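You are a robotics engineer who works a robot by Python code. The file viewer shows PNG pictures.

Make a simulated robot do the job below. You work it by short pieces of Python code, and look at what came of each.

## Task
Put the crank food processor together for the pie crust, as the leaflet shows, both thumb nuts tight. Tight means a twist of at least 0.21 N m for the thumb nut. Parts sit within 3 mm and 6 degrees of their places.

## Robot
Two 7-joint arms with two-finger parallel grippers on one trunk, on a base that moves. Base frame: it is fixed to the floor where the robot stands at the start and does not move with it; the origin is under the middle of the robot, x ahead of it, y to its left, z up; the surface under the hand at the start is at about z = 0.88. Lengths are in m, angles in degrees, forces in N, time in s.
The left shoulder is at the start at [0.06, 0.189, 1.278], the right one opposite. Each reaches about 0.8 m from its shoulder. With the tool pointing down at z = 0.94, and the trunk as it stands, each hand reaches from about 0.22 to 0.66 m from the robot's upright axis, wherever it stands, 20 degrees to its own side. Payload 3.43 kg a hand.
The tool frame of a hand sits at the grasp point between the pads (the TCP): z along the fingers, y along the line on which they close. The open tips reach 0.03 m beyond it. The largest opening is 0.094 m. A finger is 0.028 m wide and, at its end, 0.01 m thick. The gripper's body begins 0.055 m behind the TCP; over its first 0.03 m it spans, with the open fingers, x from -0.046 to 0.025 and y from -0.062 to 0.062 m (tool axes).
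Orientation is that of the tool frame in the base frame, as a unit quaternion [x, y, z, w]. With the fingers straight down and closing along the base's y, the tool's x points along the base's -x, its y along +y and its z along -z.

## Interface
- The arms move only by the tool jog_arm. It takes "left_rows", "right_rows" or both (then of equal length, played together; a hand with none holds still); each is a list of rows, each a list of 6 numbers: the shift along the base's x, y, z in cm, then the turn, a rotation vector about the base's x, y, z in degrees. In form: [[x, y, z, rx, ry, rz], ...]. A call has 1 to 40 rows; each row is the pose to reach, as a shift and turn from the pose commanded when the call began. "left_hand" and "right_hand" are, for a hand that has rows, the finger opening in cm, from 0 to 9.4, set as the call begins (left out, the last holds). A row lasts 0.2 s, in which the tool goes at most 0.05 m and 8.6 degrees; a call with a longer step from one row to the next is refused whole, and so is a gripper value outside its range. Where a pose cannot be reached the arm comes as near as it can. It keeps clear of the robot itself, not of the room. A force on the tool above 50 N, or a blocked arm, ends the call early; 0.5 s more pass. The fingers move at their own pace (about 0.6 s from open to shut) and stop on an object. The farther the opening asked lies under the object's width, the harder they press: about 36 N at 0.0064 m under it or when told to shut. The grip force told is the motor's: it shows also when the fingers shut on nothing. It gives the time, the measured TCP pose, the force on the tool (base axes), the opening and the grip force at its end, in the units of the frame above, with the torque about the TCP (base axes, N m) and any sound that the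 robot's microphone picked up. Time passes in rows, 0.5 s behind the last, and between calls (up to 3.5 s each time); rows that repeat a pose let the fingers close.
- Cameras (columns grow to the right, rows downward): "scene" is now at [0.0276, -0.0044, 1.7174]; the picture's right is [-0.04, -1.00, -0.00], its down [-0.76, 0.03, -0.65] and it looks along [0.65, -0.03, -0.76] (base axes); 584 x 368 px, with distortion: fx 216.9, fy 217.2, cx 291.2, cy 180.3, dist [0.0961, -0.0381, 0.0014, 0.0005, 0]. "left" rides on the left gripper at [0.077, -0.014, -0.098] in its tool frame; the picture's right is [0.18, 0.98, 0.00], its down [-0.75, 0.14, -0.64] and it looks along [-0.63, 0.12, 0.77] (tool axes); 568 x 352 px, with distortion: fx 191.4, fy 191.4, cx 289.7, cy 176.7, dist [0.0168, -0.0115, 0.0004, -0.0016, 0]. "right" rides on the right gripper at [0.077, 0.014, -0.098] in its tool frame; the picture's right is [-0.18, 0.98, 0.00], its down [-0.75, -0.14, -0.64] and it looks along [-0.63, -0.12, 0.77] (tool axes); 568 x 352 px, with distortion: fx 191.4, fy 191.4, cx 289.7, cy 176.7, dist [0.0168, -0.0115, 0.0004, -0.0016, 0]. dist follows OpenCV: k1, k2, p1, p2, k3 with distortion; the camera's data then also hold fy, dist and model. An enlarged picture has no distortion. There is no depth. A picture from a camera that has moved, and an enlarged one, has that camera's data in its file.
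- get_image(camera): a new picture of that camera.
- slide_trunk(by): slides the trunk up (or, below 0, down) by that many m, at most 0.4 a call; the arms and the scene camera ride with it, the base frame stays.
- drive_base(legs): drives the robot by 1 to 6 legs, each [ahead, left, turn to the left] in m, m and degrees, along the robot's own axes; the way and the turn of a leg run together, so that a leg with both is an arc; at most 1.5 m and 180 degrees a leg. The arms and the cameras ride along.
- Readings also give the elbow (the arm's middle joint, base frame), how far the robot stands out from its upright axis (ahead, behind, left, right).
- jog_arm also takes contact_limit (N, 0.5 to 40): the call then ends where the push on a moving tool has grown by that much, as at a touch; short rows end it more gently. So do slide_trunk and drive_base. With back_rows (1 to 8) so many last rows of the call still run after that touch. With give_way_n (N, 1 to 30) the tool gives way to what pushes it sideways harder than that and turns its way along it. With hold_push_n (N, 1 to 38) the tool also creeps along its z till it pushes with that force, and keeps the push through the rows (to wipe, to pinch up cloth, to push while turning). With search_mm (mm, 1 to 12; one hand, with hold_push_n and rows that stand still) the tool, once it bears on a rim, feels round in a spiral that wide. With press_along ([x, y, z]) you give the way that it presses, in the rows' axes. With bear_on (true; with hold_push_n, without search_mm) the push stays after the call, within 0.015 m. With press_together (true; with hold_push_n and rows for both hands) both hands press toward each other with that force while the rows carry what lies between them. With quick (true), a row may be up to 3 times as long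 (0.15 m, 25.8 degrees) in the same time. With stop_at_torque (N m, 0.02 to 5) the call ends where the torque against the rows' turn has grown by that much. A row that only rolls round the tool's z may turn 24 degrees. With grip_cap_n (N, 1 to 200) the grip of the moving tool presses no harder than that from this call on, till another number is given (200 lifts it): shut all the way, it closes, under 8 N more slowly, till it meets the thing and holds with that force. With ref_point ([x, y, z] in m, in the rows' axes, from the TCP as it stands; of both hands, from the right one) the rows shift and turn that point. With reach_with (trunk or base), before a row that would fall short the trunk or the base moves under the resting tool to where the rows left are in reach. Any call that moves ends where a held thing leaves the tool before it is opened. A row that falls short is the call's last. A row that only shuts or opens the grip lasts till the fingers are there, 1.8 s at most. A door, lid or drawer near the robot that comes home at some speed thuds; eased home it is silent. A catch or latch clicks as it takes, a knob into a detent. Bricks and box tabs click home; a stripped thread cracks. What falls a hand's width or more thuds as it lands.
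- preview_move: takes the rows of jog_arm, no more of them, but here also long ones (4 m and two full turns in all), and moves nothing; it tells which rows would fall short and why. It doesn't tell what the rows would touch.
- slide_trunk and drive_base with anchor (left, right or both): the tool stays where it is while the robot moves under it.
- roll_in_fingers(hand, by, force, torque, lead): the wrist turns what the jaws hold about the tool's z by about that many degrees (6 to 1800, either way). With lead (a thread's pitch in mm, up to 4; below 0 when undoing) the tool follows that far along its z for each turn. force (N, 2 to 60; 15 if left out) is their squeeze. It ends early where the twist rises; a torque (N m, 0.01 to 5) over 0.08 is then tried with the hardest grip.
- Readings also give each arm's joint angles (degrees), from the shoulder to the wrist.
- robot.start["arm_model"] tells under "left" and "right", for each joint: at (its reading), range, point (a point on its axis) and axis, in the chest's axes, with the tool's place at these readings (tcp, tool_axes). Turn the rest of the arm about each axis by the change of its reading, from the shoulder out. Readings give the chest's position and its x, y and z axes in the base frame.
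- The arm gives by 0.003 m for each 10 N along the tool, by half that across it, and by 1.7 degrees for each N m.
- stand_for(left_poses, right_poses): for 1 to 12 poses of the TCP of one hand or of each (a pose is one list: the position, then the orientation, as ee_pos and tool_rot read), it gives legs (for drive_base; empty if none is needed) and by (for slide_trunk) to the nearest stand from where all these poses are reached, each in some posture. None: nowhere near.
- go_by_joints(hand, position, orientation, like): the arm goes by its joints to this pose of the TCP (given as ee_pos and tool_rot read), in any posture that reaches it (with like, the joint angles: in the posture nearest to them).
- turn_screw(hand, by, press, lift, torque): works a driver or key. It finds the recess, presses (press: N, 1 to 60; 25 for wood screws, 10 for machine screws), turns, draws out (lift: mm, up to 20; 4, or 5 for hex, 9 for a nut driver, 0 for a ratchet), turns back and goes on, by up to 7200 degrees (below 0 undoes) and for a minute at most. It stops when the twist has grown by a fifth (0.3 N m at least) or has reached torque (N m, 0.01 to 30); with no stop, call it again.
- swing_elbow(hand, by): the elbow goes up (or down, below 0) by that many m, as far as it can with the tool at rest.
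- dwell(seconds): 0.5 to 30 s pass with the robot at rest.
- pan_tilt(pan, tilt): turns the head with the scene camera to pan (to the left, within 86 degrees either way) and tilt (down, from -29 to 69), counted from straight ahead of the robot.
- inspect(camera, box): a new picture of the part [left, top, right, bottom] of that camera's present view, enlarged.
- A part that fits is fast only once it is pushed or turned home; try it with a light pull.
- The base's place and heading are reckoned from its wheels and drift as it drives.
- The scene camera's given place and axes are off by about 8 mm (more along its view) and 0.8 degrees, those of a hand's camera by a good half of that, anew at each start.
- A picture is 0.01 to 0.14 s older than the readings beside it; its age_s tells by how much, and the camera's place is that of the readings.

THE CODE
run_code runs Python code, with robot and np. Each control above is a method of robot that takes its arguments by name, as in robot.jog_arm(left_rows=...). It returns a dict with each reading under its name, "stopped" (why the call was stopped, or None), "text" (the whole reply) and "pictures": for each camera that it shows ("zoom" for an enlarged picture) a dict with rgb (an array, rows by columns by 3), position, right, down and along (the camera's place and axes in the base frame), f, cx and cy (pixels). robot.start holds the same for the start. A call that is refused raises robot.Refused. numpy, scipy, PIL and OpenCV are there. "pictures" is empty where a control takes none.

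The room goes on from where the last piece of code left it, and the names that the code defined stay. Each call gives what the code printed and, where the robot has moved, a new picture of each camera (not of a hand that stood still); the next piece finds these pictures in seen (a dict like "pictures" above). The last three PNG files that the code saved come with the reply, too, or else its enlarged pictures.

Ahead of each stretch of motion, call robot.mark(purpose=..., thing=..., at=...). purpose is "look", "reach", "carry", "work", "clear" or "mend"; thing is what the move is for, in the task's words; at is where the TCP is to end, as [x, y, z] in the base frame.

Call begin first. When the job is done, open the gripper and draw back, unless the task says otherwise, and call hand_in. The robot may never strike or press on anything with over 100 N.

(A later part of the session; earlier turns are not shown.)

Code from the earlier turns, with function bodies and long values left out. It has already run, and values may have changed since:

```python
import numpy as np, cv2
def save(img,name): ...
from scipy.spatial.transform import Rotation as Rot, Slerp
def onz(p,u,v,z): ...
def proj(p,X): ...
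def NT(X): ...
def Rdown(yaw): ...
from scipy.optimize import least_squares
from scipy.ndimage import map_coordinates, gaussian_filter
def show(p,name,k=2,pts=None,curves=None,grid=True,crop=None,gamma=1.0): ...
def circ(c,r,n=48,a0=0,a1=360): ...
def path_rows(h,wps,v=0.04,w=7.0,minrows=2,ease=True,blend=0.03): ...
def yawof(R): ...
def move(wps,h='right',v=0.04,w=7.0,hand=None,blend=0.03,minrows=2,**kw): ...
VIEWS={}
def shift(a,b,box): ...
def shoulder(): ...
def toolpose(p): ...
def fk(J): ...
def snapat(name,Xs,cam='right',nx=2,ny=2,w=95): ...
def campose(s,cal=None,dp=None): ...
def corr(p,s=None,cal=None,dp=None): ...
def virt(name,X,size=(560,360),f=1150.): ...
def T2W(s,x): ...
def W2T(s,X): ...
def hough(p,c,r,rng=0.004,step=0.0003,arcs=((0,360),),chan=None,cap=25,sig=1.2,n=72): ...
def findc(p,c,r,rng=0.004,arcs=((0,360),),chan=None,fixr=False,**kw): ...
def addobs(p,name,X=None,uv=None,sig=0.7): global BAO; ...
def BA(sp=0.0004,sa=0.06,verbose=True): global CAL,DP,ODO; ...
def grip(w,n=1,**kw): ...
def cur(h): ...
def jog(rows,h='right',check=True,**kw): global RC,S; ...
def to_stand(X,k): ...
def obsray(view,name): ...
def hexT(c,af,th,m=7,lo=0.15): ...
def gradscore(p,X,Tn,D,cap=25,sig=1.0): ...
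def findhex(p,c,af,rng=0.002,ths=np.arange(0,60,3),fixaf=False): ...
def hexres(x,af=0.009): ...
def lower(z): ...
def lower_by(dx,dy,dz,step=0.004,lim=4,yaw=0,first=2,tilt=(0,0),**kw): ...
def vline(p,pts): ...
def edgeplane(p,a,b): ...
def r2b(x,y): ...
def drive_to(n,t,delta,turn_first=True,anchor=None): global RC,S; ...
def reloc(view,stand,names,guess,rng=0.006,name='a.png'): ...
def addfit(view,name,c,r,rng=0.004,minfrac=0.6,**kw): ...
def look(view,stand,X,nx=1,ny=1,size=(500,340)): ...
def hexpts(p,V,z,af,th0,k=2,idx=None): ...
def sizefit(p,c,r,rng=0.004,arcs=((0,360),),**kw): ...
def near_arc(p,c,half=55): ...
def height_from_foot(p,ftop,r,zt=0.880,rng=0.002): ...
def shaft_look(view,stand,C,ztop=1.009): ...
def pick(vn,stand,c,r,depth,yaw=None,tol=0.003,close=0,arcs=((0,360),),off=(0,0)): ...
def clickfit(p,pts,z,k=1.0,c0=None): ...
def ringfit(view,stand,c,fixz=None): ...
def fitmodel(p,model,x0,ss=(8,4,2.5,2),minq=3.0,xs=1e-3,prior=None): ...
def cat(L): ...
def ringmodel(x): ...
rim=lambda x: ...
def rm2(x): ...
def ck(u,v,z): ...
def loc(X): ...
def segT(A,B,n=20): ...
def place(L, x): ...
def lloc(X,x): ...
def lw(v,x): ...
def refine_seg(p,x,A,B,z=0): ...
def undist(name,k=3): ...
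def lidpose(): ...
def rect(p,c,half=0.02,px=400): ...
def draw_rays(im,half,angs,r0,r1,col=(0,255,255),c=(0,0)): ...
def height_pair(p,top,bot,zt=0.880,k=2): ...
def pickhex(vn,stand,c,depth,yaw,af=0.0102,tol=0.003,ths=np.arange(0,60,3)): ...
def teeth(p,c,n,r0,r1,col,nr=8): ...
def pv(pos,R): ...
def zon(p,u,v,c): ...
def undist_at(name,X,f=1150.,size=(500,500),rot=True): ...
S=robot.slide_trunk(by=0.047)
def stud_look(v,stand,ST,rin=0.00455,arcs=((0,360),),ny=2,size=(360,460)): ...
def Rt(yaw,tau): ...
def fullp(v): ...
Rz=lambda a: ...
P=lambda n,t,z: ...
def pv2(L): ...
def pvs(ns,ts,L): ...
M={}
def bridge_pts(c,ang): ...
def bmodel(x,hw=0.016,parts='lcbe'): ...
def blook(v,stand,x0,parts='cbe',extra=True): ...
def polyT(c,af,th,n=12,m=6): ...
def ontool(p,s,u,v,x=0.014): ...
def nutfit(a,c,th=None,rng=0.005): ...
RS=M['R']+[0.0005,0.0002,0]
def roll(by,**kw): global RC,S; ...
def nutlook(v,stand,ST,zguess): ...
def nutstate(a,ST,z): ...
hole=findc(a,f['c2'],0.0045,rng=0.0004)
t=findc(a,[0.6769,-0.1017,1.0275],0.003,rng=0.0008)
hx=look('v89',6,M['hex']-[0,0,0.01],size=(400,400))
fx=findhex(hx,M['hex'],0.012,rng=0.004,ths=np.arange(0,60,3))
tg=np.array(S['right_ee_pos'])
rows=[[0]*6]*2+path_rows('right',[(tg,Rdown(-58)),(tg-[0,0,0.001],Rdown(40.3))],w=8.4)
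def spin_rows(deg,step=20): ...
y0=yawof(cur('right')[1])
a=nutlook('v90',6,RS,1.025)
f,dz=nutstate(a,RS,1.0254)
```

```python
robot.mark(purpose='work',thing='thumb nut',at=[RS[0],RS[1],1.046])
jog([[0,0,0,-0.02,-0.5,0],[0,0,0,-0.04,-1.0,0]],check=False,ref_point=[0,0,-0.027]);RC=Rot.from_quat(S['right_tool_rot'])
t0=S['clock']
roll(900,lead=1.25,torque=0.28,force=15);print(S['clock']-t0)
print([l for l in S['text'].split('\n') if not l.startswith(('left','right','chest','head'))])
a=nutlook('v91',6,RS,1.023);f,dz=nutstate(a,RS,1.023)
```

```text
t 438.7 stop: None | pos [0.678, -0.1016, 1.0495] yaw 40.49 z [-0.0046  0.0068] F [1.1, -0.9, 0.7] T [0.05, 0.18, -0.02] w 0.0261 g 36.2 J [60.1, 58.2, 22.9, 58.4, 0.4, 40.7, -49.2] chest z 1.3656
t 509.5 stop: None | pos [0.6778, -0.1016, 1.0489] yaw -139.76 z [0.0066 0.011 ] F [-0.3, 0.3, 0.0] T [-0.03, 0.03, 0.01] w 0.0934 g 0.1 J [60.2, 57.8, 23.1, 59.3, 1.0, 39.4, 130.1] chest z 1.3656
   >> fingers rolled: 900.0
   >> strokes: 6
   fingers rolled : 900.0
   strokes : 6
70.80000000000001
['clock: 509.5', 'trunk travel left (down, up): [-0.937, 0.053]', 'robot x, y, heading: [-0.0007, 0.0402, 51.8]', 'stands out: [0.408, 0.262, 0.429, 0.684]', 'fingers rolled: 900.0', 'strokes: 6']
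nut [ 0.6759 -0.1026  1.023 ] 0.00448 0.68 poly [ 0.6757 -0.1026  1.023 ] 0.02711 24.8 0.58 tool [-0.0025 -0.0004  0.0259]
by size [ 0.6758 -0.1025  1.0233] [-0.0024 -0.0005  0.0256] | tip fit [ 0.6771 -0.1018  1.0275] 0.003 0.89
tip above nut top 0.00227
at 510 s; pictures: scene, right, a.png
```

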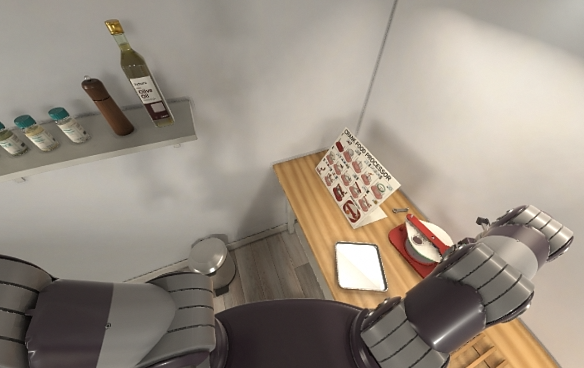

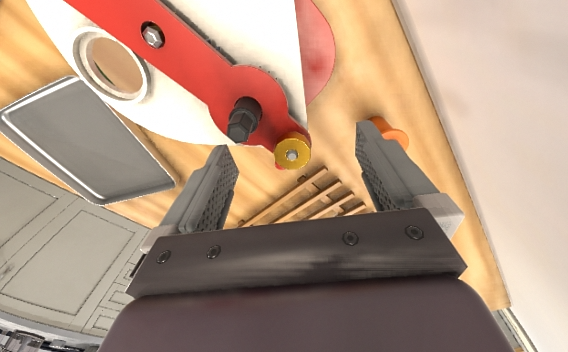

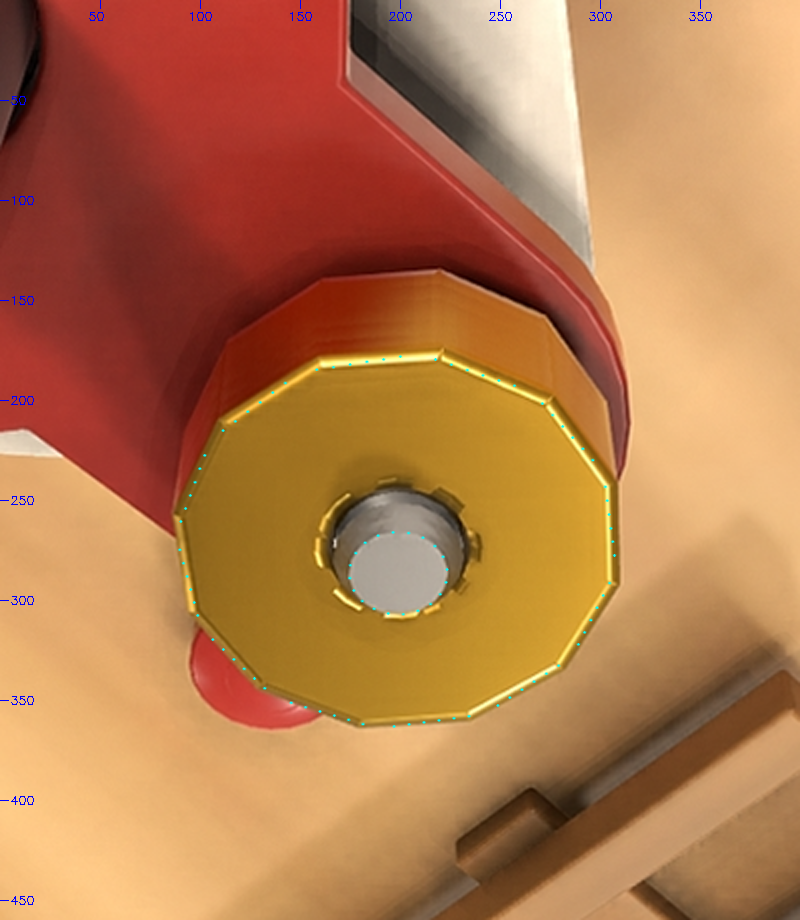

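```python
def endfit(v,zb,show_=None):
    s=VIEWS[v]['S'];yw=yawof(Rot.from_quat(s['right_tool_rot']))
    a=virt(v,[0.678,-0.1015,1.018],size=(520,460))
    t=findc(a,[0.678,-0.1015,1.0275],0.003,rng=0.002)
    return a,t
A={}
for v in ('v84','v88','v90','v91'):
    A[v]=endfit(v,1.012);print(v,A[v][1]['c'],A[v][1]['r'],A[v][1]['frac'])
for v,n in (('v90','a.png'),('v91','b.png'),('v88','c.png')):
    a,t=A[v];c=t['c']
    show(a,n,k=2.4,gamma=0.75,curves=[circ([c[0],c[1],1.012],0.016,90),circ([c[0],c[1],1.0143],0.014,48)])
```

```text
v84 [ 0.6787 -0.1016  1.0275] 0.0029816991570485655 0.8777777777777778
v88 [ 0.6796 -0.1008  1.0275] 0.0029906192918378663 0.9666666666666667
v90 [ 0.6786 -0.101   1.0275] 0.00299564338550302 1.0
v91 [ 0.6771 -0.1018  1.0275] 0.002998484184379956 0.8888888888888888
at 510 s; pictures: a.png, b.png, c.png
```

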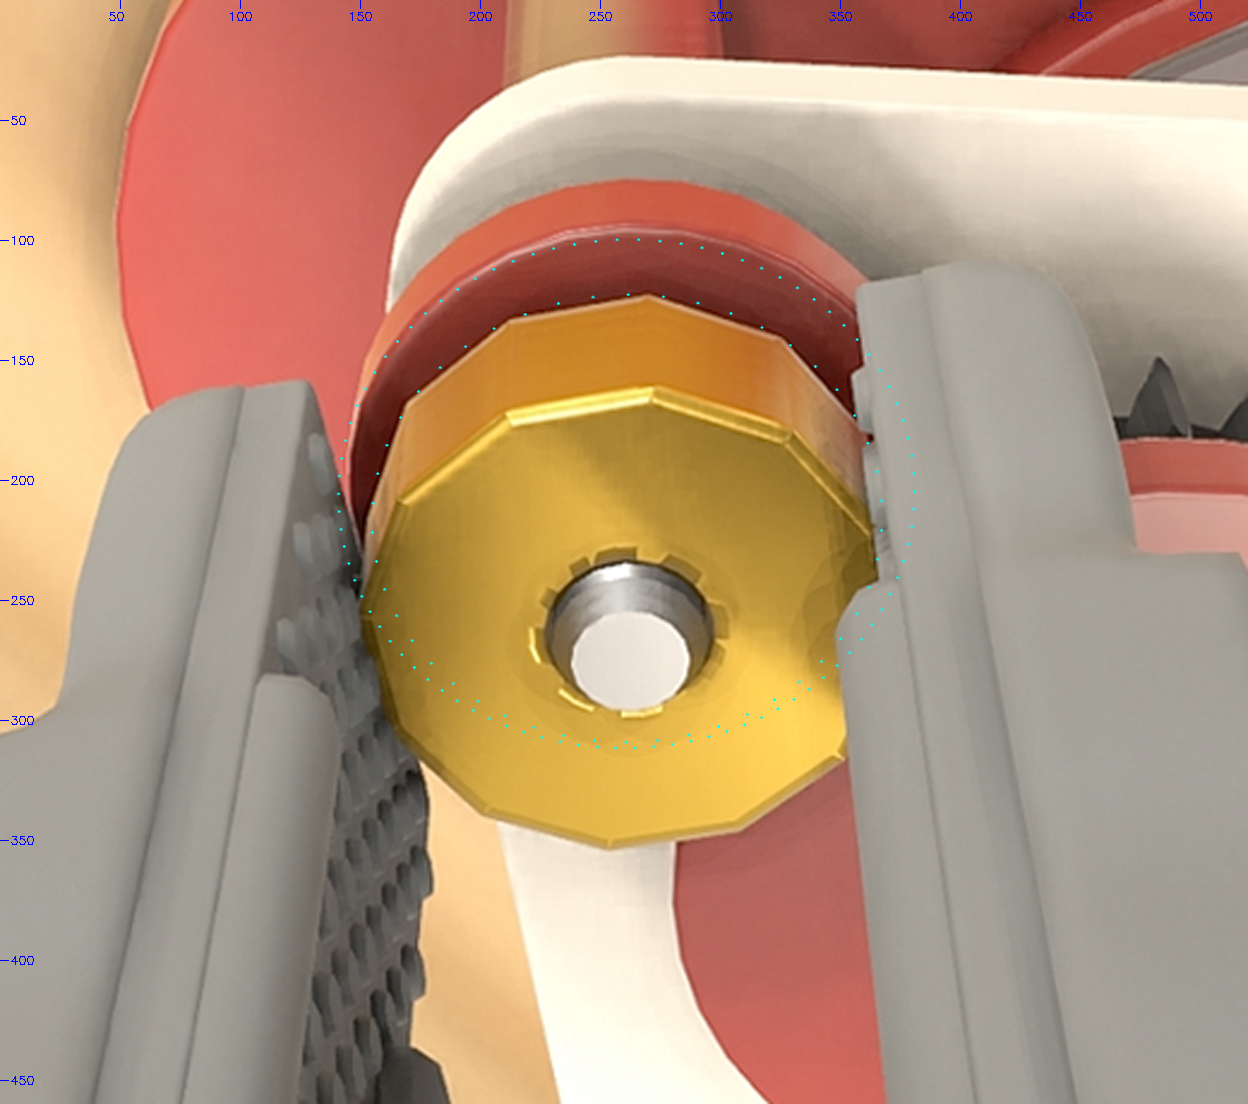

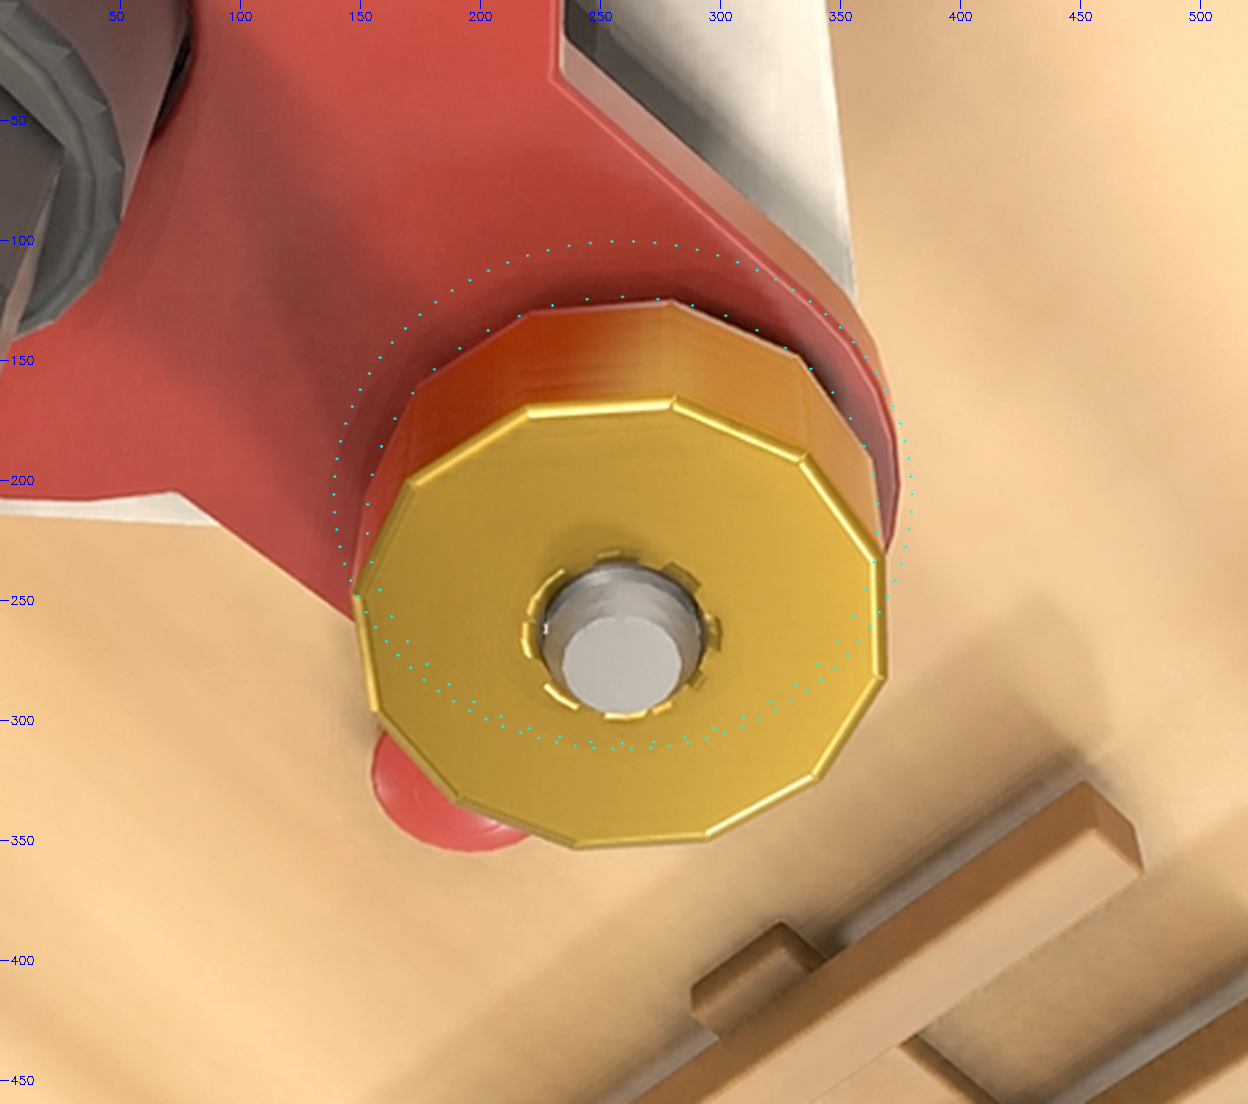

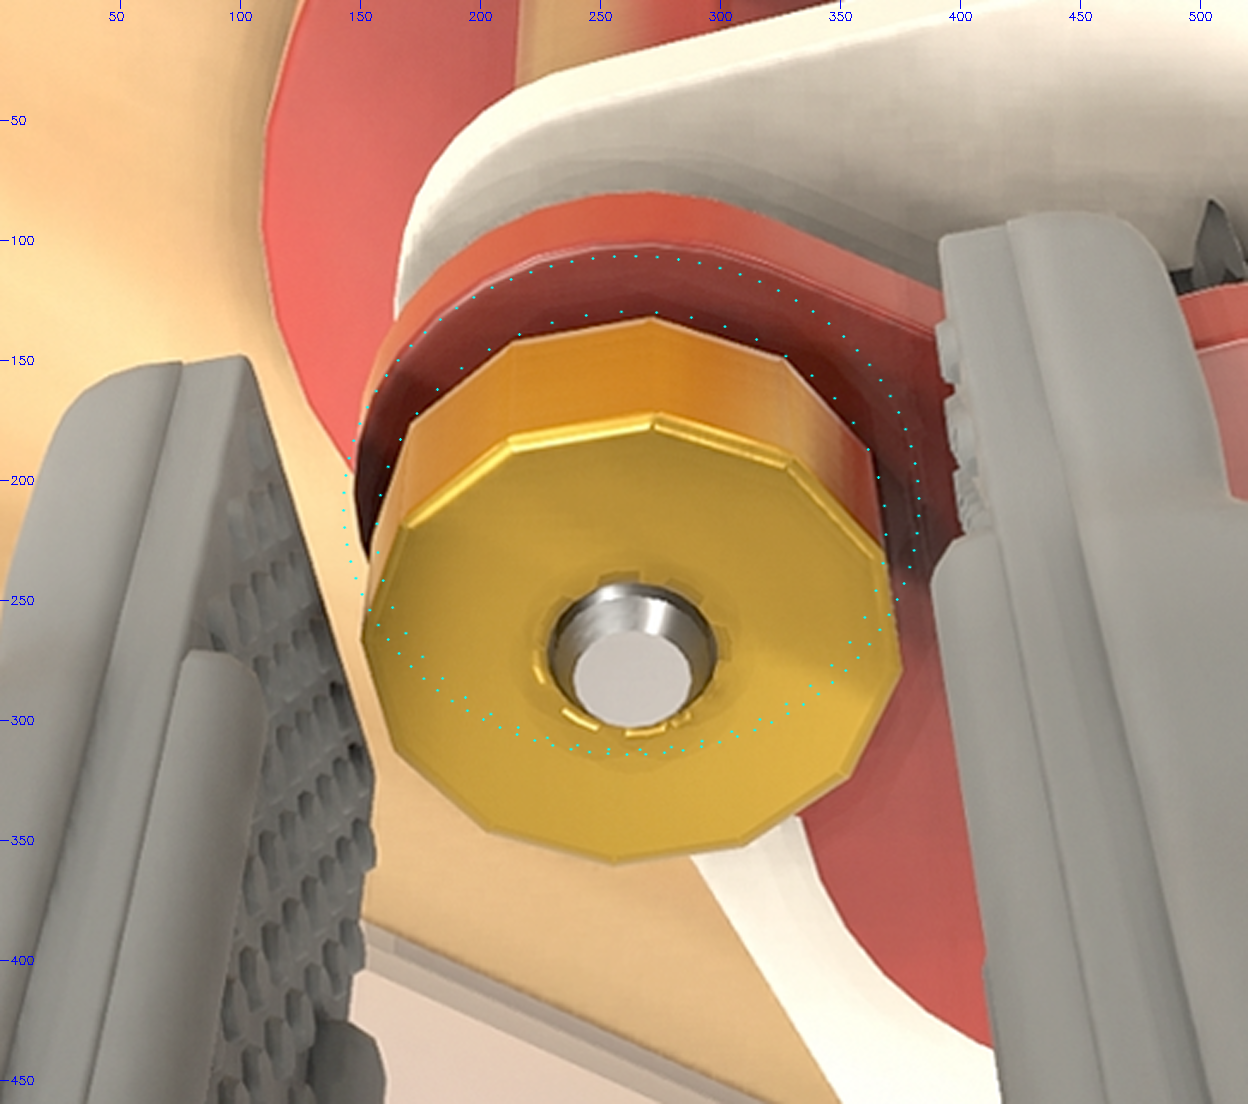

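```python
b=virt('v81',6 and np.array([0.2357,-0.1732,0.8908]),size=(500,340))
c0=np.array([0.2357,-0.1732,0.8908]);o=b['position']
for zt in (0.8908,0.894):
    c=o+(c0-o)*(zt-o[2])/(c0[2]-o[2]);k=(zt-o[2])/(c0[2]-o[2])
    fw=(c-o)*[1,1,0];fw/=np.linalg.norm(fw);far=c+fw*0.00445*k
    print('top',zt,'AF',0.02694*k,'ring line z',zon(b,*(proj(b,far)[0]+[0,-30]),far)[2],'bore bottom z',zon(b,*(proj(b,far)[0]+[0,-42]),far)[2])
show(b,'a.png',k=8,crop=(195,125,305,215),gamma=0.6,curves=[circ(c0-[0,0,dz],0.00445,24) for dz in (0,)])
ims=[]
for v in ('v85','v86','v87','v88','v89','v90','v91'):
    a=virt(v,[0.678,-0.1015,1.022],size=(400,400));t=findc(a,[0.678,-0.1015,1.0275],0.003,rng=0.002)
    z={'v85':1.030,'v86':1.0294}.get(v,1.0252)
    im=rect(a,[t['c'][0],t['c'][1],z],0.0065,280).astype(np.float32);g=im.mean(2);g=(g-gaussian_filter(g,14))*5+128
    im=np.repeat(np.clip(g,0,255).astype(np.uint8)[...,None],3,2).copy();cv2.putText(im,v,(3,14),0,0.5,(255,0,0),1);ims.append(im)
ims.append(np.zeros_like(ims[0]));save(np.vstack([np.hstack(ims[:4]),np.hstack(ims[4:])]),'b.png')
a=virt('v91',[0.678,-0.1015,1.018],size=(520,460));f=nutfit(a,np.array([0.6768,-0.102,1.025]),rng=0.002,th=15)
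```

```text
top 0.8908 AF 0.02694 ring line z 0.8808926606691109 bore bottom z 0.8766874280369299
top 0.894 AF 0.02639714025784765 ring line z 0.8842923004491623 bore bottom z 0.8801718061800992
nut [ 0.6771 -0.1016  1.025 ] 0.00464 0.73 poly [ 0.6768 -0.1017  1.025 ] 0.02695 19.6 0.93 tool [-0.0009 -0.0004  0.0239]
at 510 s; pictures: a.png, b.png
```

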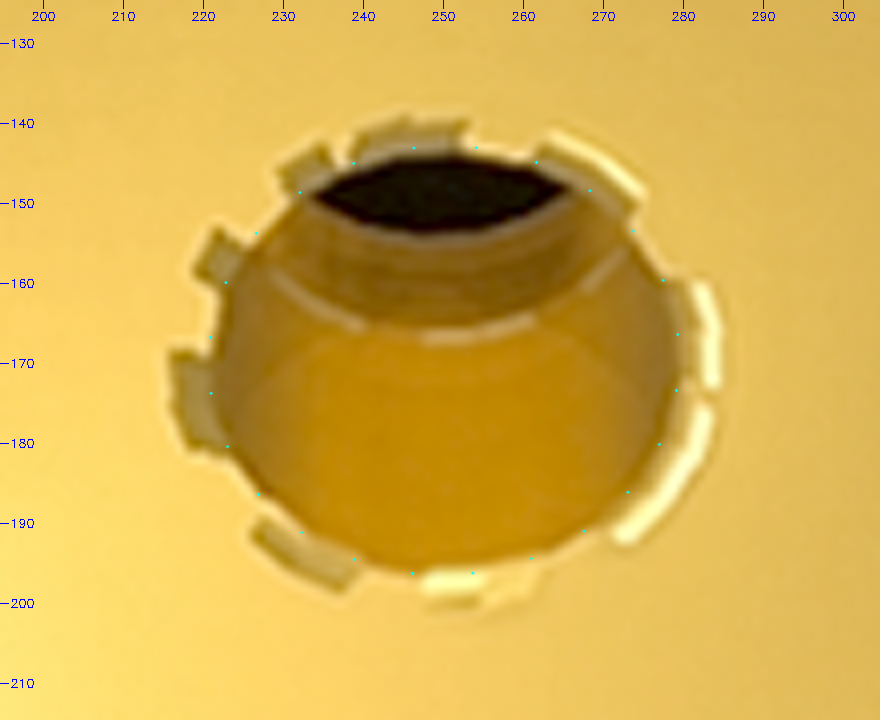

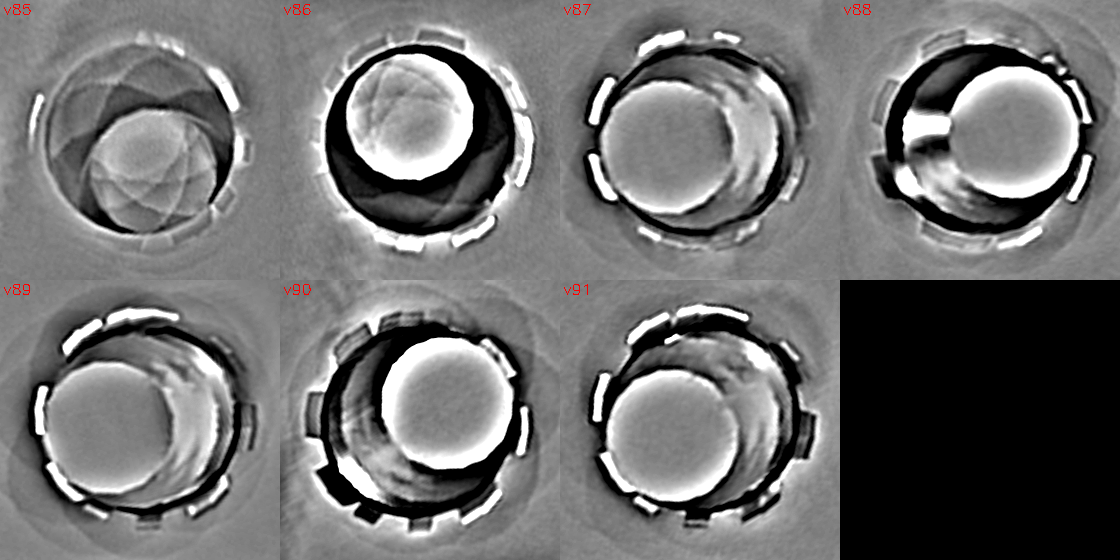

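```python
robot.mark(purpose='work',thing='thumb nut',at=[0.678,-0.1015,1.0465])
RC=Rot.from_quat(S['right_tool_rot'])
move([([0.678,-0.1015,1.0465],Rdown(-115.4))],w=7,hand=3.3)
grip(0)
a=nutlook('v92',6,RS,1.025);f=nutfit(a,np.array([0.678,-0.1015,1.0252]),rng=0.002,th=19.6)
print(S['text'])
```

```text
t 511.0 stop: None | pos [0.6792, -0.1021, 1.0446] yaw -115.48 z [0.0061 0.0015] F [0.2, 0.3, -0.5] T [0.02, 0.02, 0.0] w 0.033 g 0.1 J [60.1, 58.2, 23.2, 59.0, 0.1, 39.3, 106.7] chest z 1.3655
t 511.6 stop: None | pos [0.6791, -0.1018, 1.045] yaw -115.48 z [0.0034 0.0021] F [0.6, -0.3, 1.3] T [-0.04, -0.04, 0.01] w 0.0259 g 35.9 J [60.1, 58.2, 23.2, 59.0, 0.1, 39.4, 106.7] chest z 1.3656
nut [ 0.6796 -0.101   1.0252] 0.00433 0.61 poly [ 0.6793 -0.101   1.0252] 0.02669 20.5 0.54 tool [0.0009 0.0001 0.0198]
clock: 511.6
left_ee_pos: [-0.2797, 0.281, 1.2146]
left_tool_rot: [-0.434, 0.901, 0.0, -0.001]
left_ft_force: [-0.1, -0.6, 0.2]
left_mean force: [0.04, 0.05, 0.43]
left_wrist_torque: [0.01, -0.01, 0.04]
left_width: 0.0938
left_gripper_force: 0.2
left_joint angles: [105.1, -18.9, 40.6, 133.1, -0.1, 25.2, -105.0]
left_elbow: [-0.1429, 0.2242, 1.6492]
right_ee_pos: [0.6791, -0.1018, 1.045]
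right_tool_rot: [0.846, 0.534, 0.002, 0.0]
right_ft_force: [0.6, -0.3, 1.3]
right_mean force: [-0.12, -0.14, -0.09]
right_wrist_torque: [-0.04, -0.04, 0.01]
right_width: 0.0259
right_gripper_force: 35.9
right_joint angles: [60.1, 58.2, 23.2, 59.0, 0.1, 39.4, 106.7]
right_elbow: [0.4761, -0.0713, 1.4371]
right joints allow a turn about the tool's z of: [60.0, -270.0]
trunk travel left (down, up): [-0.937, 0.053]
robot x, y, heading: [-0.0007, 0.0402, 51.8]
stands out: [0.412, 0.262, 0.429, 0.674]
chest position: [0.0026, 0.0431, 1.3656]
chest axes: [[0.6227, 0.7824, -0.0001], [-0.7824, 0.6227, 0.001], [0.0008, -0.0005, 1.0]]
head pan, tilt: [-2.3, 49.7]
at 512 s; pictures: scene, right, a.png
```

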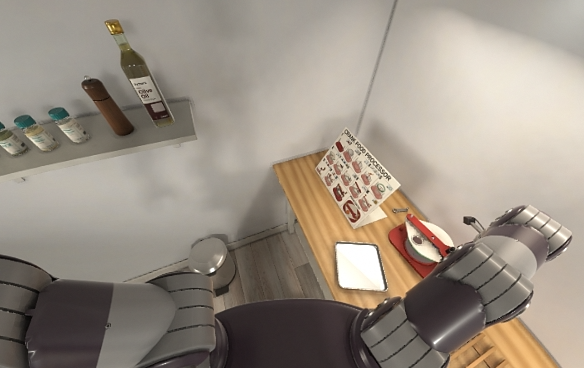

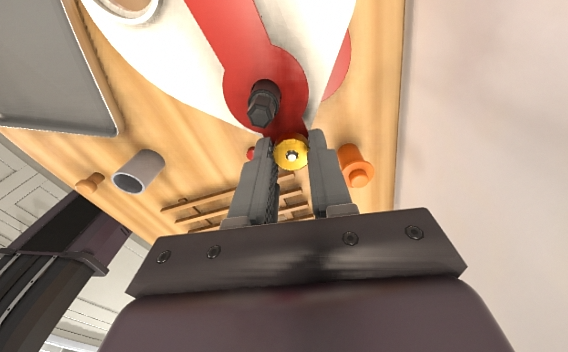

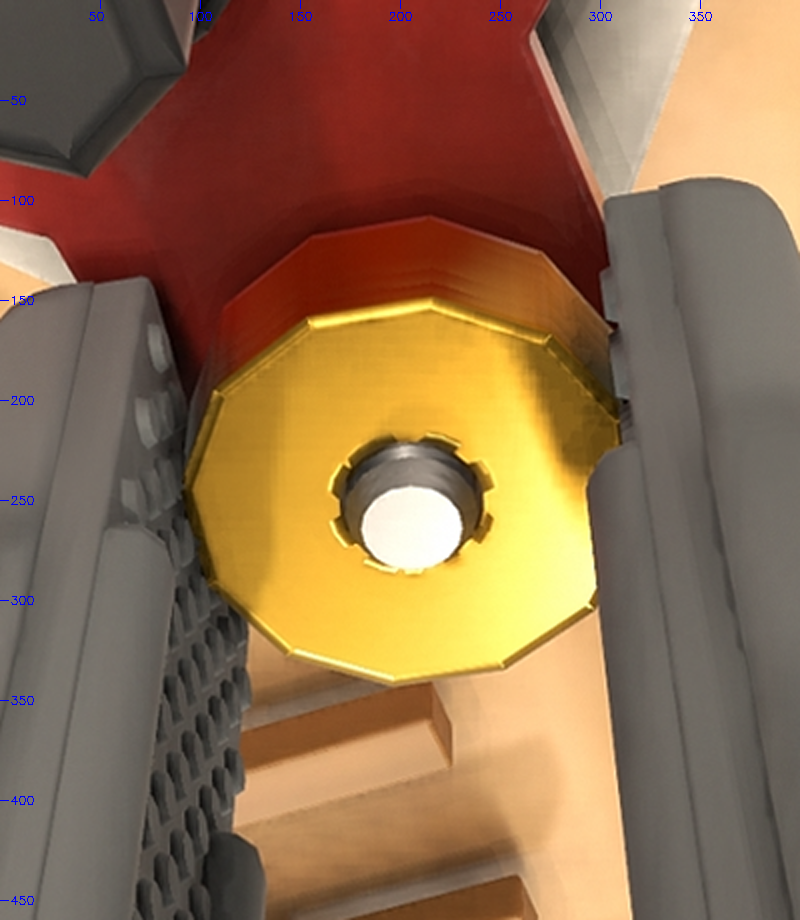

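```python
def twist(deg,step,tq):
    global RC
    n=int(np.ceil(deg/step));rows=[[0,0,0,0,0,-deg*(i+1)/n] for i in range(n)]
    y0=yawof(Rot.from_quat(S['right_tool_rot']))
    jog(rows,check=False,stop_at_torque=tq);RC=Rot.from_quat(S['right_tool_rot'])
    print('turned',round(y0-yawof(RC),2),'torque',S['right_wrist_torque'])
    print([l for l in S['text'].split('\n') if not l.startswith(('left','right','chest','head','trunk','robot','stands'))])
twist(8,0.4,0.25)
a=nutlook('v93',6,RS,1.025);f=nutfit(a,np.array([0.678,-0.1015,1.0252]),rng=0.002,th=18)
```

```text
t 512.8 stop: stopped in row 4 (right hand): the torque grew by the amount asked; the commanded pose is now the measured one | pos [0.6791, -0.1018, 1.0451] yaw -115.99 z [ 0.0011 -0.0017] F [-1.2, 0.1, -0.2] T [0.0, -0.02, 0.01] w 0.0259 g 35.6 J [60.1, 58.2, 23.1, 59.0, 0.1, 39.4, 107.4] chest z 1.3656
   >> stopped in row 4 (right hand): the torque grew by the amount asked; the commanded pose is now the measured one
turned 0.51 torque [0.0, -0.02, 0.01]
['clock: 512.8', 'stopped in row 4 (right hand): the torque grew by the amount asked; the commanded pose is now the measured one']
nut [ 0.6795 -0.1011  1.0252] 0.00434 0.63 poly [ 0.6799 -0.1013  1.0252] 0.02672 18.9 0.65 tool [0.0008 0.     0.0199]
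at 513 s; pictures: scene, a.png
```

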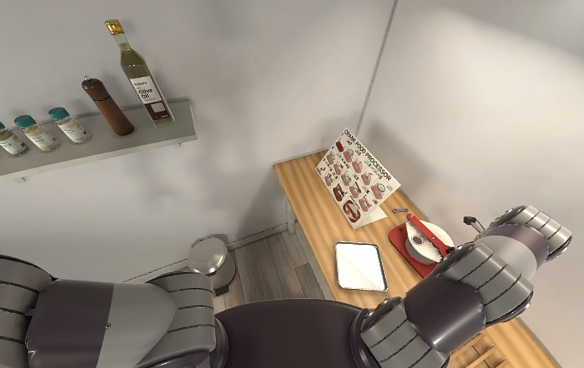

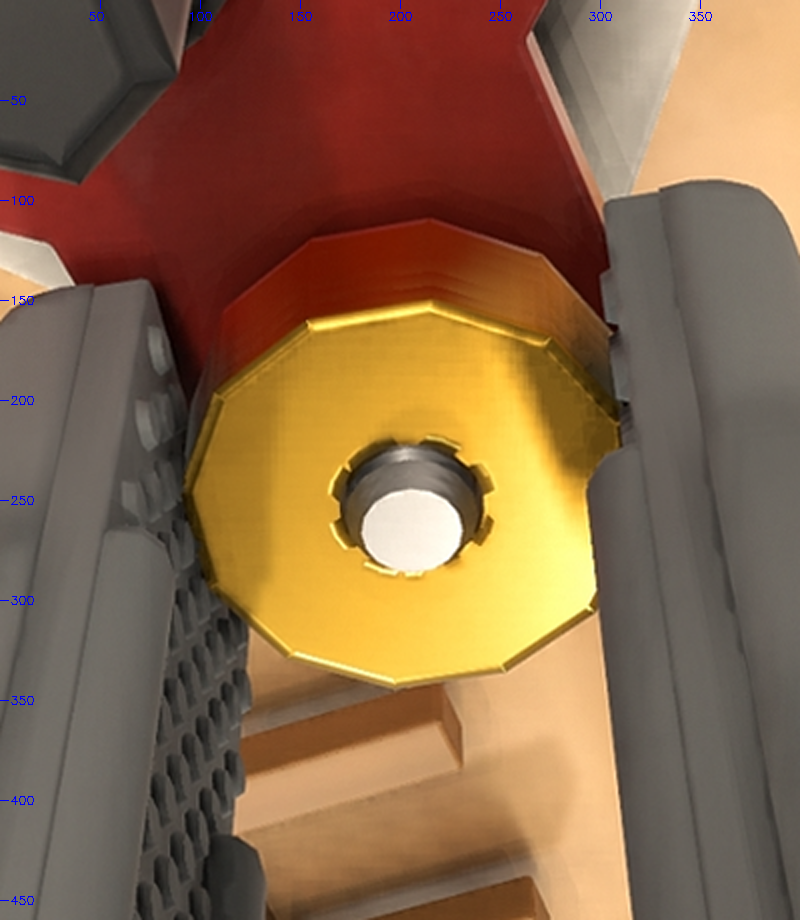

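```python
twist(2.0,0.4,0.38)
```

```text
t 514.7 stop: None | pos [0.679, -0.1018, 1.045] yaw -117.33 z [ 0.0027 -0.0007] F [-0.7, 0.5, 0.0] T [-0.03, 0.0, 0.24] w 0.0259 g 35.7 J [60.1, 58.2, 23.1, 59.0, 0.1, 39.4, 108.8] chest z 1.3656
turned 1.34 torque [-0.03, 0.0, 0.24]
['clock: 514.7']
at 515 s; pictures: scene
```

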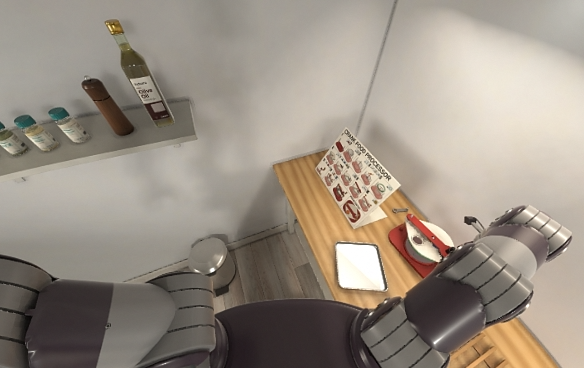

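```python
twist(10,1.0,0.22)
a=nutlook('v94',6,RS,1.025);f=nutfit(a,np.array([0.678,-0.1015,1.0252]),rng=0.002,th=8)
```

```text
t 517.0 stop: None | pos [0.679, -0.1017, 1.045] yaw -127.28 z [ 0.0027 -0.0009] F [-0.5, -1.0, -0.1] T [-0.02, 0.0, 0.27] w 0.0259 g 36.1 J [60.0, 58.3, 23.1, 58.9, 0.0, 39.6, 118.7] chest z 1.3656
turned 9.95 torque [-0.02, 0.0, 0.27]
['clock: 517.0']
nut [ 0.6797 -0.101   1.0252] 0.00433 0.66 poly [ 0.6794 -0.1008  1.0252] 0.02647 8.1 0.71 tool [0.0009 0.0001 0.0198]
at 517 s; pictures: scene, right, a.png
```

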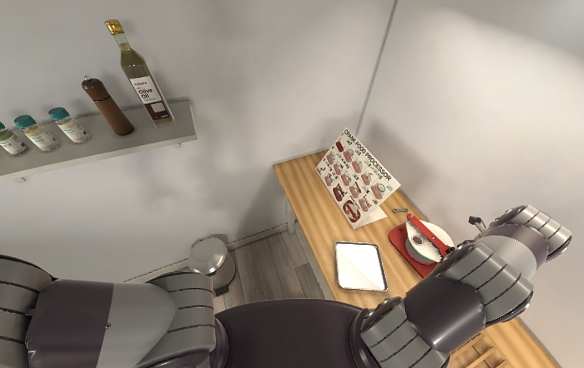

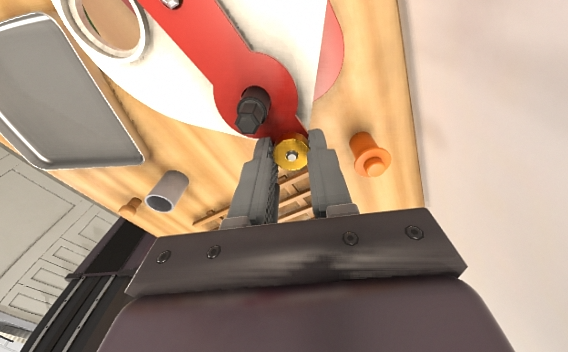

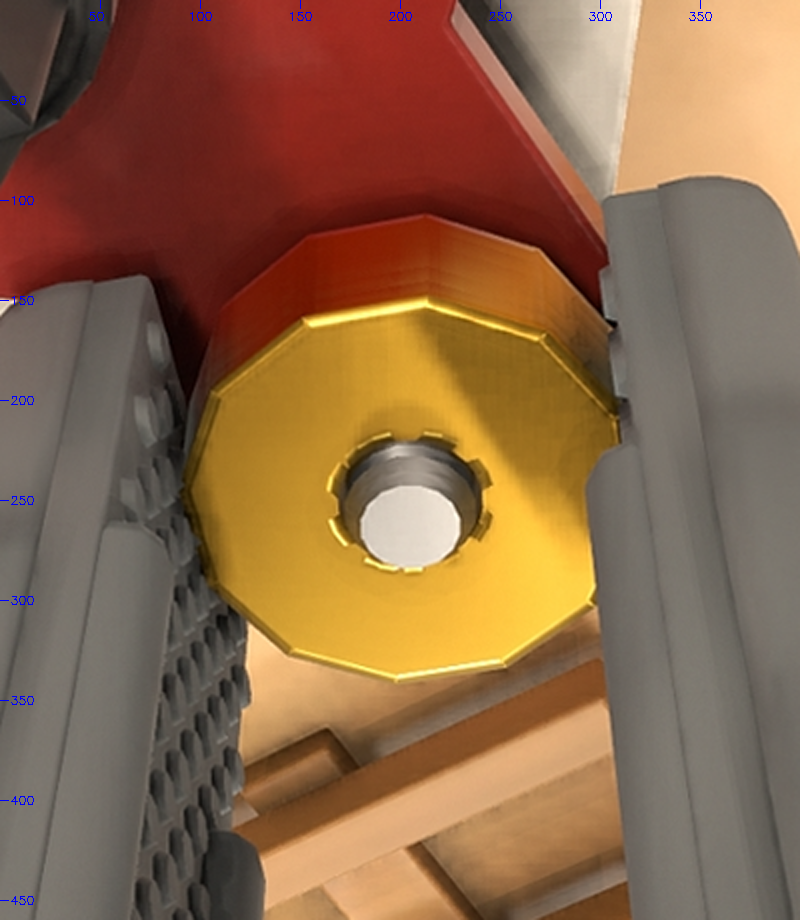

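```python
twist(14,1.4,0.2)
```

```text
t 519.2 stop: None | pos [0.6789, -0.1016, 1.045] yaw -141.10 z [0.0031 0.0032] F [-2.5, 1.0, -0.5] T [-0.07, 0.04, 0.35] w 0.0261 g 35.5 J [60.1, 58.3, 23.1, 58.9, 0.2, 39.6, 132.2] chest z 1.3642
turned 13.82 torque [-0.07, 0.04, 0.35]
['clock: 519.2']
at 519 s; pictures: scene, right
```

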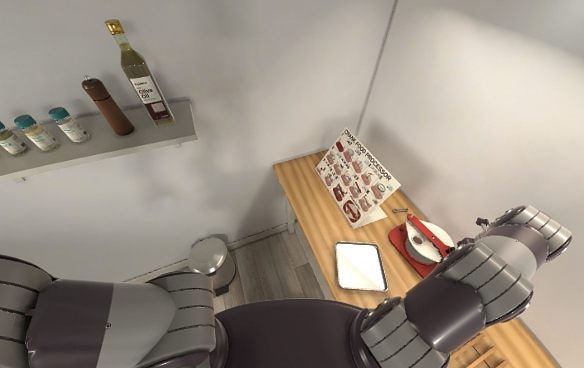

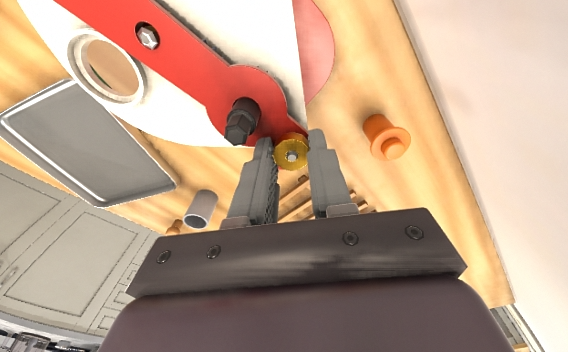

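```python
am=robot.start['arm_model']['right']
def chain(J):
    pts=[np.array(p,float) for p in am['point']]+[np.array(am['tcp'],float)];axs=[np.array(a,float) for a in am['axis']]
    for i in range(7):
        R_=Rot.from_rotvec(axs[i]/np.linalg.norm(axs[i])*np.radians(J[i]-am['at'][i]))
        for k in range(i+1,8): pts[k]=pts[i]+R_.apply(pts[k]-pts[i])
        for k in range(i+1,7): axs[k]=R_.apply(axs[k])
    return np.array(pts)
def world_chain(s,J=None):
    return np.array(s['chest position'])+chain(J if J is not None else s['right_joint angles'])@np.array(s['chest axes'])
def clear(W,ne=0.565,ze=1.165):
    Q=np.array([NT(w) for w in W]);out=[]
    for i,j in ((3,4),(4,5),(5,7)):
        L=np.linspace(Q[i],Q[j],30);out.append(np.hypot(L[:,0]-ne,L[:,2]-ze).min())
    return np.round(out,3),Q[3].round(3),Q[5].round(3)
for v in ('v19','v71'): print(v,clear(world_chain(VIEWS[v]['S']),0.57 if v=='v19' else 0.565))
s5=VIEWS['v71']['S'];sh5=NT(world_chain(s5)[1])
for dt,dz,dn in ((0,0,0),(0,0.04,0),(0.06,0,0),(0.06,0.04,0),(0.1,0.045,0),(0,0.04,0.02)):
    for j3 in (5,20):
        s=dict(s5);s['chest position']=np.array(s5['chest position'])+P(dn,dt,dz)
        tgt=P(0.698,0.651,0.917)
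        f=lambda x:world_chain(s,[x[0],x[1],j3,x[2],0,180-x[1]-j3-x[2],0])[7]-tgt
        r_=least_squares(f,[45,85,45]);x=r_.x
        print(dt,dz,dn,j3,x.round(1),round(180-x[1]-j3-x[2],1),np.abs(r_.fun).max().round(4),clear(world_chain(s,[x[0],x[1],j3,x[2],0,180-x[1]-j3-x[2],0])))
p=fullp('v72')
for uv in ((337,140),(366,197),(315,107)): print(NT(onz(p,*uv,0.883)))
sc=seen['scene'] if 'scene' in seen else None
```

```text
v19 (array([0.124, 0.118, 0.185]), array([0.55 , 0.488, 1.312]), array([0.753, 0.543, 1.139]))
v71 (array([0.082, 0.077, 0.163]), array([0.519, 0.539, 1.272]), array([0.721, 0.637, 1.118]))
0 0 0 5 [42.4 91.5 42.8] 40.7 0.0 (array([0.1  , 0.08 , 0.139]), array([0.52 , 0.554, 1.304]), array([0.698, 0.651, 1.122]))
0 0 0 20 [42.4 87.  28.3] 44.7 0.0 (array([0.09 , 0.072, 0.139]), array([0.509, 0.548, 1.29 ]), array([0.698, 0.651, 1.122]))
0 0.04 0 5 [ 42.4 103.2  25.1] 46.7 0.0 (array([0.084, 0.068, 0.139]), array([0.504, 0.545, 1.282]), array([0.698, 0.651, 1.122]))
0 0.04 0 20 [ 42.4 102.1   3.7] 54.3 0.004 (array([0.067, 0.05 , 0.135]), array([0.483, 0.534, 1.254]), array([0.694, 0.649, 1.124]))
0.06 0 0 5 [48.6 86.3 56.6] 32.1 0.0 (array([0.12 , 0.093, 0.139]), array([0.538, 0.585, 1.333]), array([0.698, 0.651, 1.122]))
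0.06 0 0 20 [48.6 80.5 44.6] 34.9 0.0 (array([0.113, 0.088, 0.139]), array([0.528, 0.581, 1.324]), array([0.698, 0.651, 1.122]))
0.06 0.04 0 5 [48.6 94.8 45.9] 34.2 0.0 (array([0.115, 0.089, 0.139]), array([0.53 , 0.582, 1.326]), array([0.698, 0.651, 1.122]))
0.06 0.04 0 20 [48.6 89.9 32.2] 37.8 0.0 (array([0.106, 0.083, 0.139]), array([0.519, 0.577, 1.314]), array([0.698, 0.651, 1.122]))
0.1 0.045 0 5 [53.  93.4 51.6] 30.0 0.0 (array([0.125, 0.096, 0.139]), array([0.54 , 0.6  , 1.339]), array([0.698, 0.651, 1.122]))
0.1 0.045 0 20 [53.  87.9 38.9] 33.1 0.0 (array([0.117, 0.09 , 0.139]), array([0.529, 0.596, 1.33 ]), array([0.698, 0.651, 1.122]))
0 0.04 0.02 5 [41.3 96.8 40.9] 37.4 0.0 (array([0.109, 0.087, 0.139]), array([0.531, 0.556, 1.316]), array([0.698, 0.651, 1.122]))
0 0.04 0.02 20 [41.3 92.6 25.7] 41.7 0.0 (array([0.098, 0.079, 0.139]), array([0.519, 0.549, 1.301]), array([0.698, 0.651, 1.122]))
[0.6386 0.494  0.883 ]
[0.6425 0.7368 0.883 ]
[0.6446 0.4075 0.883 ]
at 519 s; pictures: none, as the robot has not moved
```

```python
_pr=path_rows
def path_rows(*a,**k):
    rows=_pr(*a,**k);prev=np.zeros(3)
    for r in rows:
        v=np.array(r[3:]);n=np.linalg.norm(v)
        if n>1:
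            alt=v*(1-360/n)
            if np.linalg.norm(alt-prev)<np.linalg.norm(v-prev): v=alt
        r[3:]=[float(x) for x in v];prev=v
    return rows
p0=np.array(S['right_ee_pos']);RC=Rot.from_quat(S['right_tool_rot'])
H1=P(0.652,0.215,1.11)
robot.mark(purpose='clear',thing='thumb nut',at=list(H1))
jog([[0]*6]*2+path_rows('right',[(p0+[0,0,0.045],None),(p0*0.6+H1*0.4+[0,0,0.04],Rdown(-40)),(H1,Rdown(70.6))],v=0.03,w=8.3,blend=0.012),right_hand=3.8)
robot.mark(purpose='reach',thing='thumb nut',at=[0.875,0.382,0.916])
drive_to(0.05,0.482,71.2)
print(NT(np.array(S['right_ee_pos'])))
```

```text
t 526.2 stop: None | pos [0.6848, -0.0127, 1.1121] yaw 69.89 z [-0.0056  0.001 ] F [0.3, -0.3, 0.0] T [0.0, 0.01, 0.03] w 0.0383 g 0.1 J [49.9, 50.2, 21.8, 62.6, 0.1, 45.8, -68.4] chest z 1.3642
[[0.44110674547163603, 0.08259788164003512, 0]]
t 529.4 stop: None | pos [0.8891, 0.372, 1.1114] yaw 70.05 z [-0.0056  0.001 ] F [0.1, 0.6, -1.2] T [-0.04, -0.04, 0.03] w 0.0383 g 0.0 J [49.9, 50.2, 21.8, 62.6, 0.1, 45.8, -68.3] chest z 1.3637
[0.2012, 0.4287, 51.8] [ 0.0474  0.4711 51.8   ] [0.438, 0.26, 0.43, 0.627] shoulder [0.2485 0.465  1.3635]
[0.7149 0.646  1.1114]
at 529 s; pictures: scene, right, left
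```

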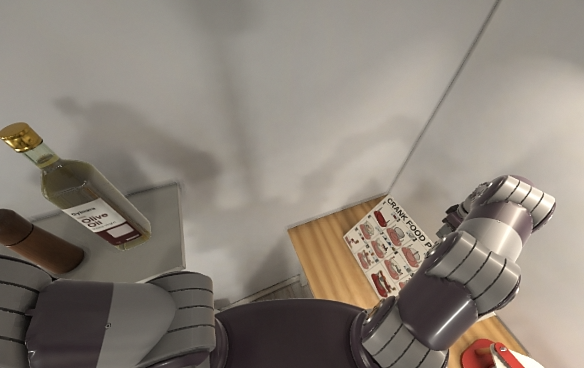

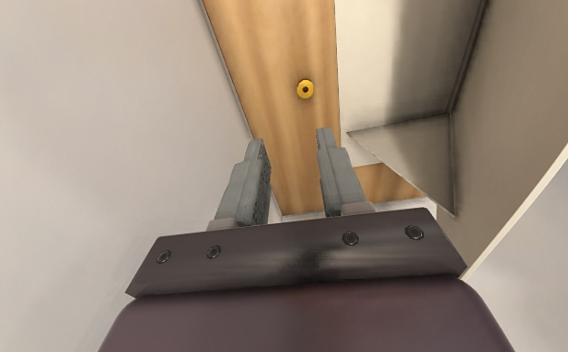

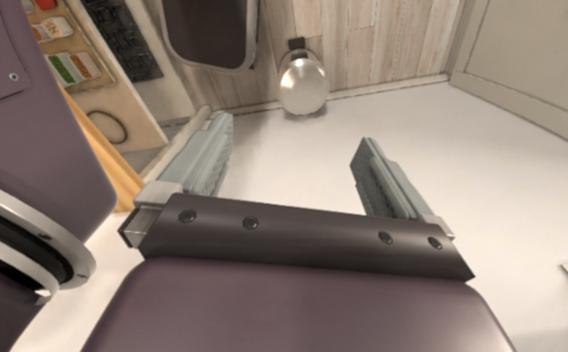

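```python
u0=corr(robot.get_image(camera='right')['pictures']['right'])
N2=onz(u0,305,89.5,0.894)
def nutfit(a,c,th=None,rng=0.005):
    f=findc(a,c,0.0044,rng=rng);best=None
    for t in (np.arange(0,30,5) if th is None else [th]):
        mod=lambda x:polyT([x[0],x[1],f['c'][2]-0.0004],x[2],x[3]*1e4)
        x,fr=fitmodel(a,mod,[*f['c'][:2],0.0264,t*1e-4],ss=(4,3,2),minq=2.0,xs=1e-4)
        if best is None or fr>best[0]: best=(fr,x)
    fr,x=best
    f.update(c2=np.array([x[0],x[1],c[2]]),af=x[2],th=(x[3]*1e4)%30,curve=mod(x)[0])
    print('nut',f['c'],round(f['r'],5),round(f['frac'],2),'poly',f['c2'],round(f['af'],5),round(f['th'],1),round(fr,2),'tool',W2T(S,f['c2']))
    return f
a=look('v95',7,N2);fn=nutfit(a,N2);print(NT(fn['c']))
show(a,'a.png',k=2,curves=[circ(fn['c'],fn['r']),fn['curve']])
for uv in ((567,147),(468,275)): print('top edge',NT(onz(u0,*uv,1.165)),NT(onz(u0,*uv,1.16)))
for uv in ((339,100),(348,131),(453,113)): print('foot',NT(onz(u0,*uv,0.883)))
print(NT(u0['position']))
```

```text
nut [0.8734 0.3898 0.894 ] 0.00437 0.96 poly [0.8735 0.3898 0.894 ] 0.02578 16.6 0.92 tool [-0.0116  0.0195  0.2175]
[0.6942 0.6576 0.894 ]
top edge [0.6343 0.6085 1.165 ] [0.6265 0.6131 1.16  ]
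top edge [0.6324 0.6849 1.165 ] [0.6244 0.6983 1.16  ]
foot [0.6418 0.6875 0.883 ]
foot [0.6275 0.7468 0.883 ]
foot [0.4498 0.7479 0.883 ]
[0.7013 0.5694 1.2081]
at 529 s; pictures: a.png
```

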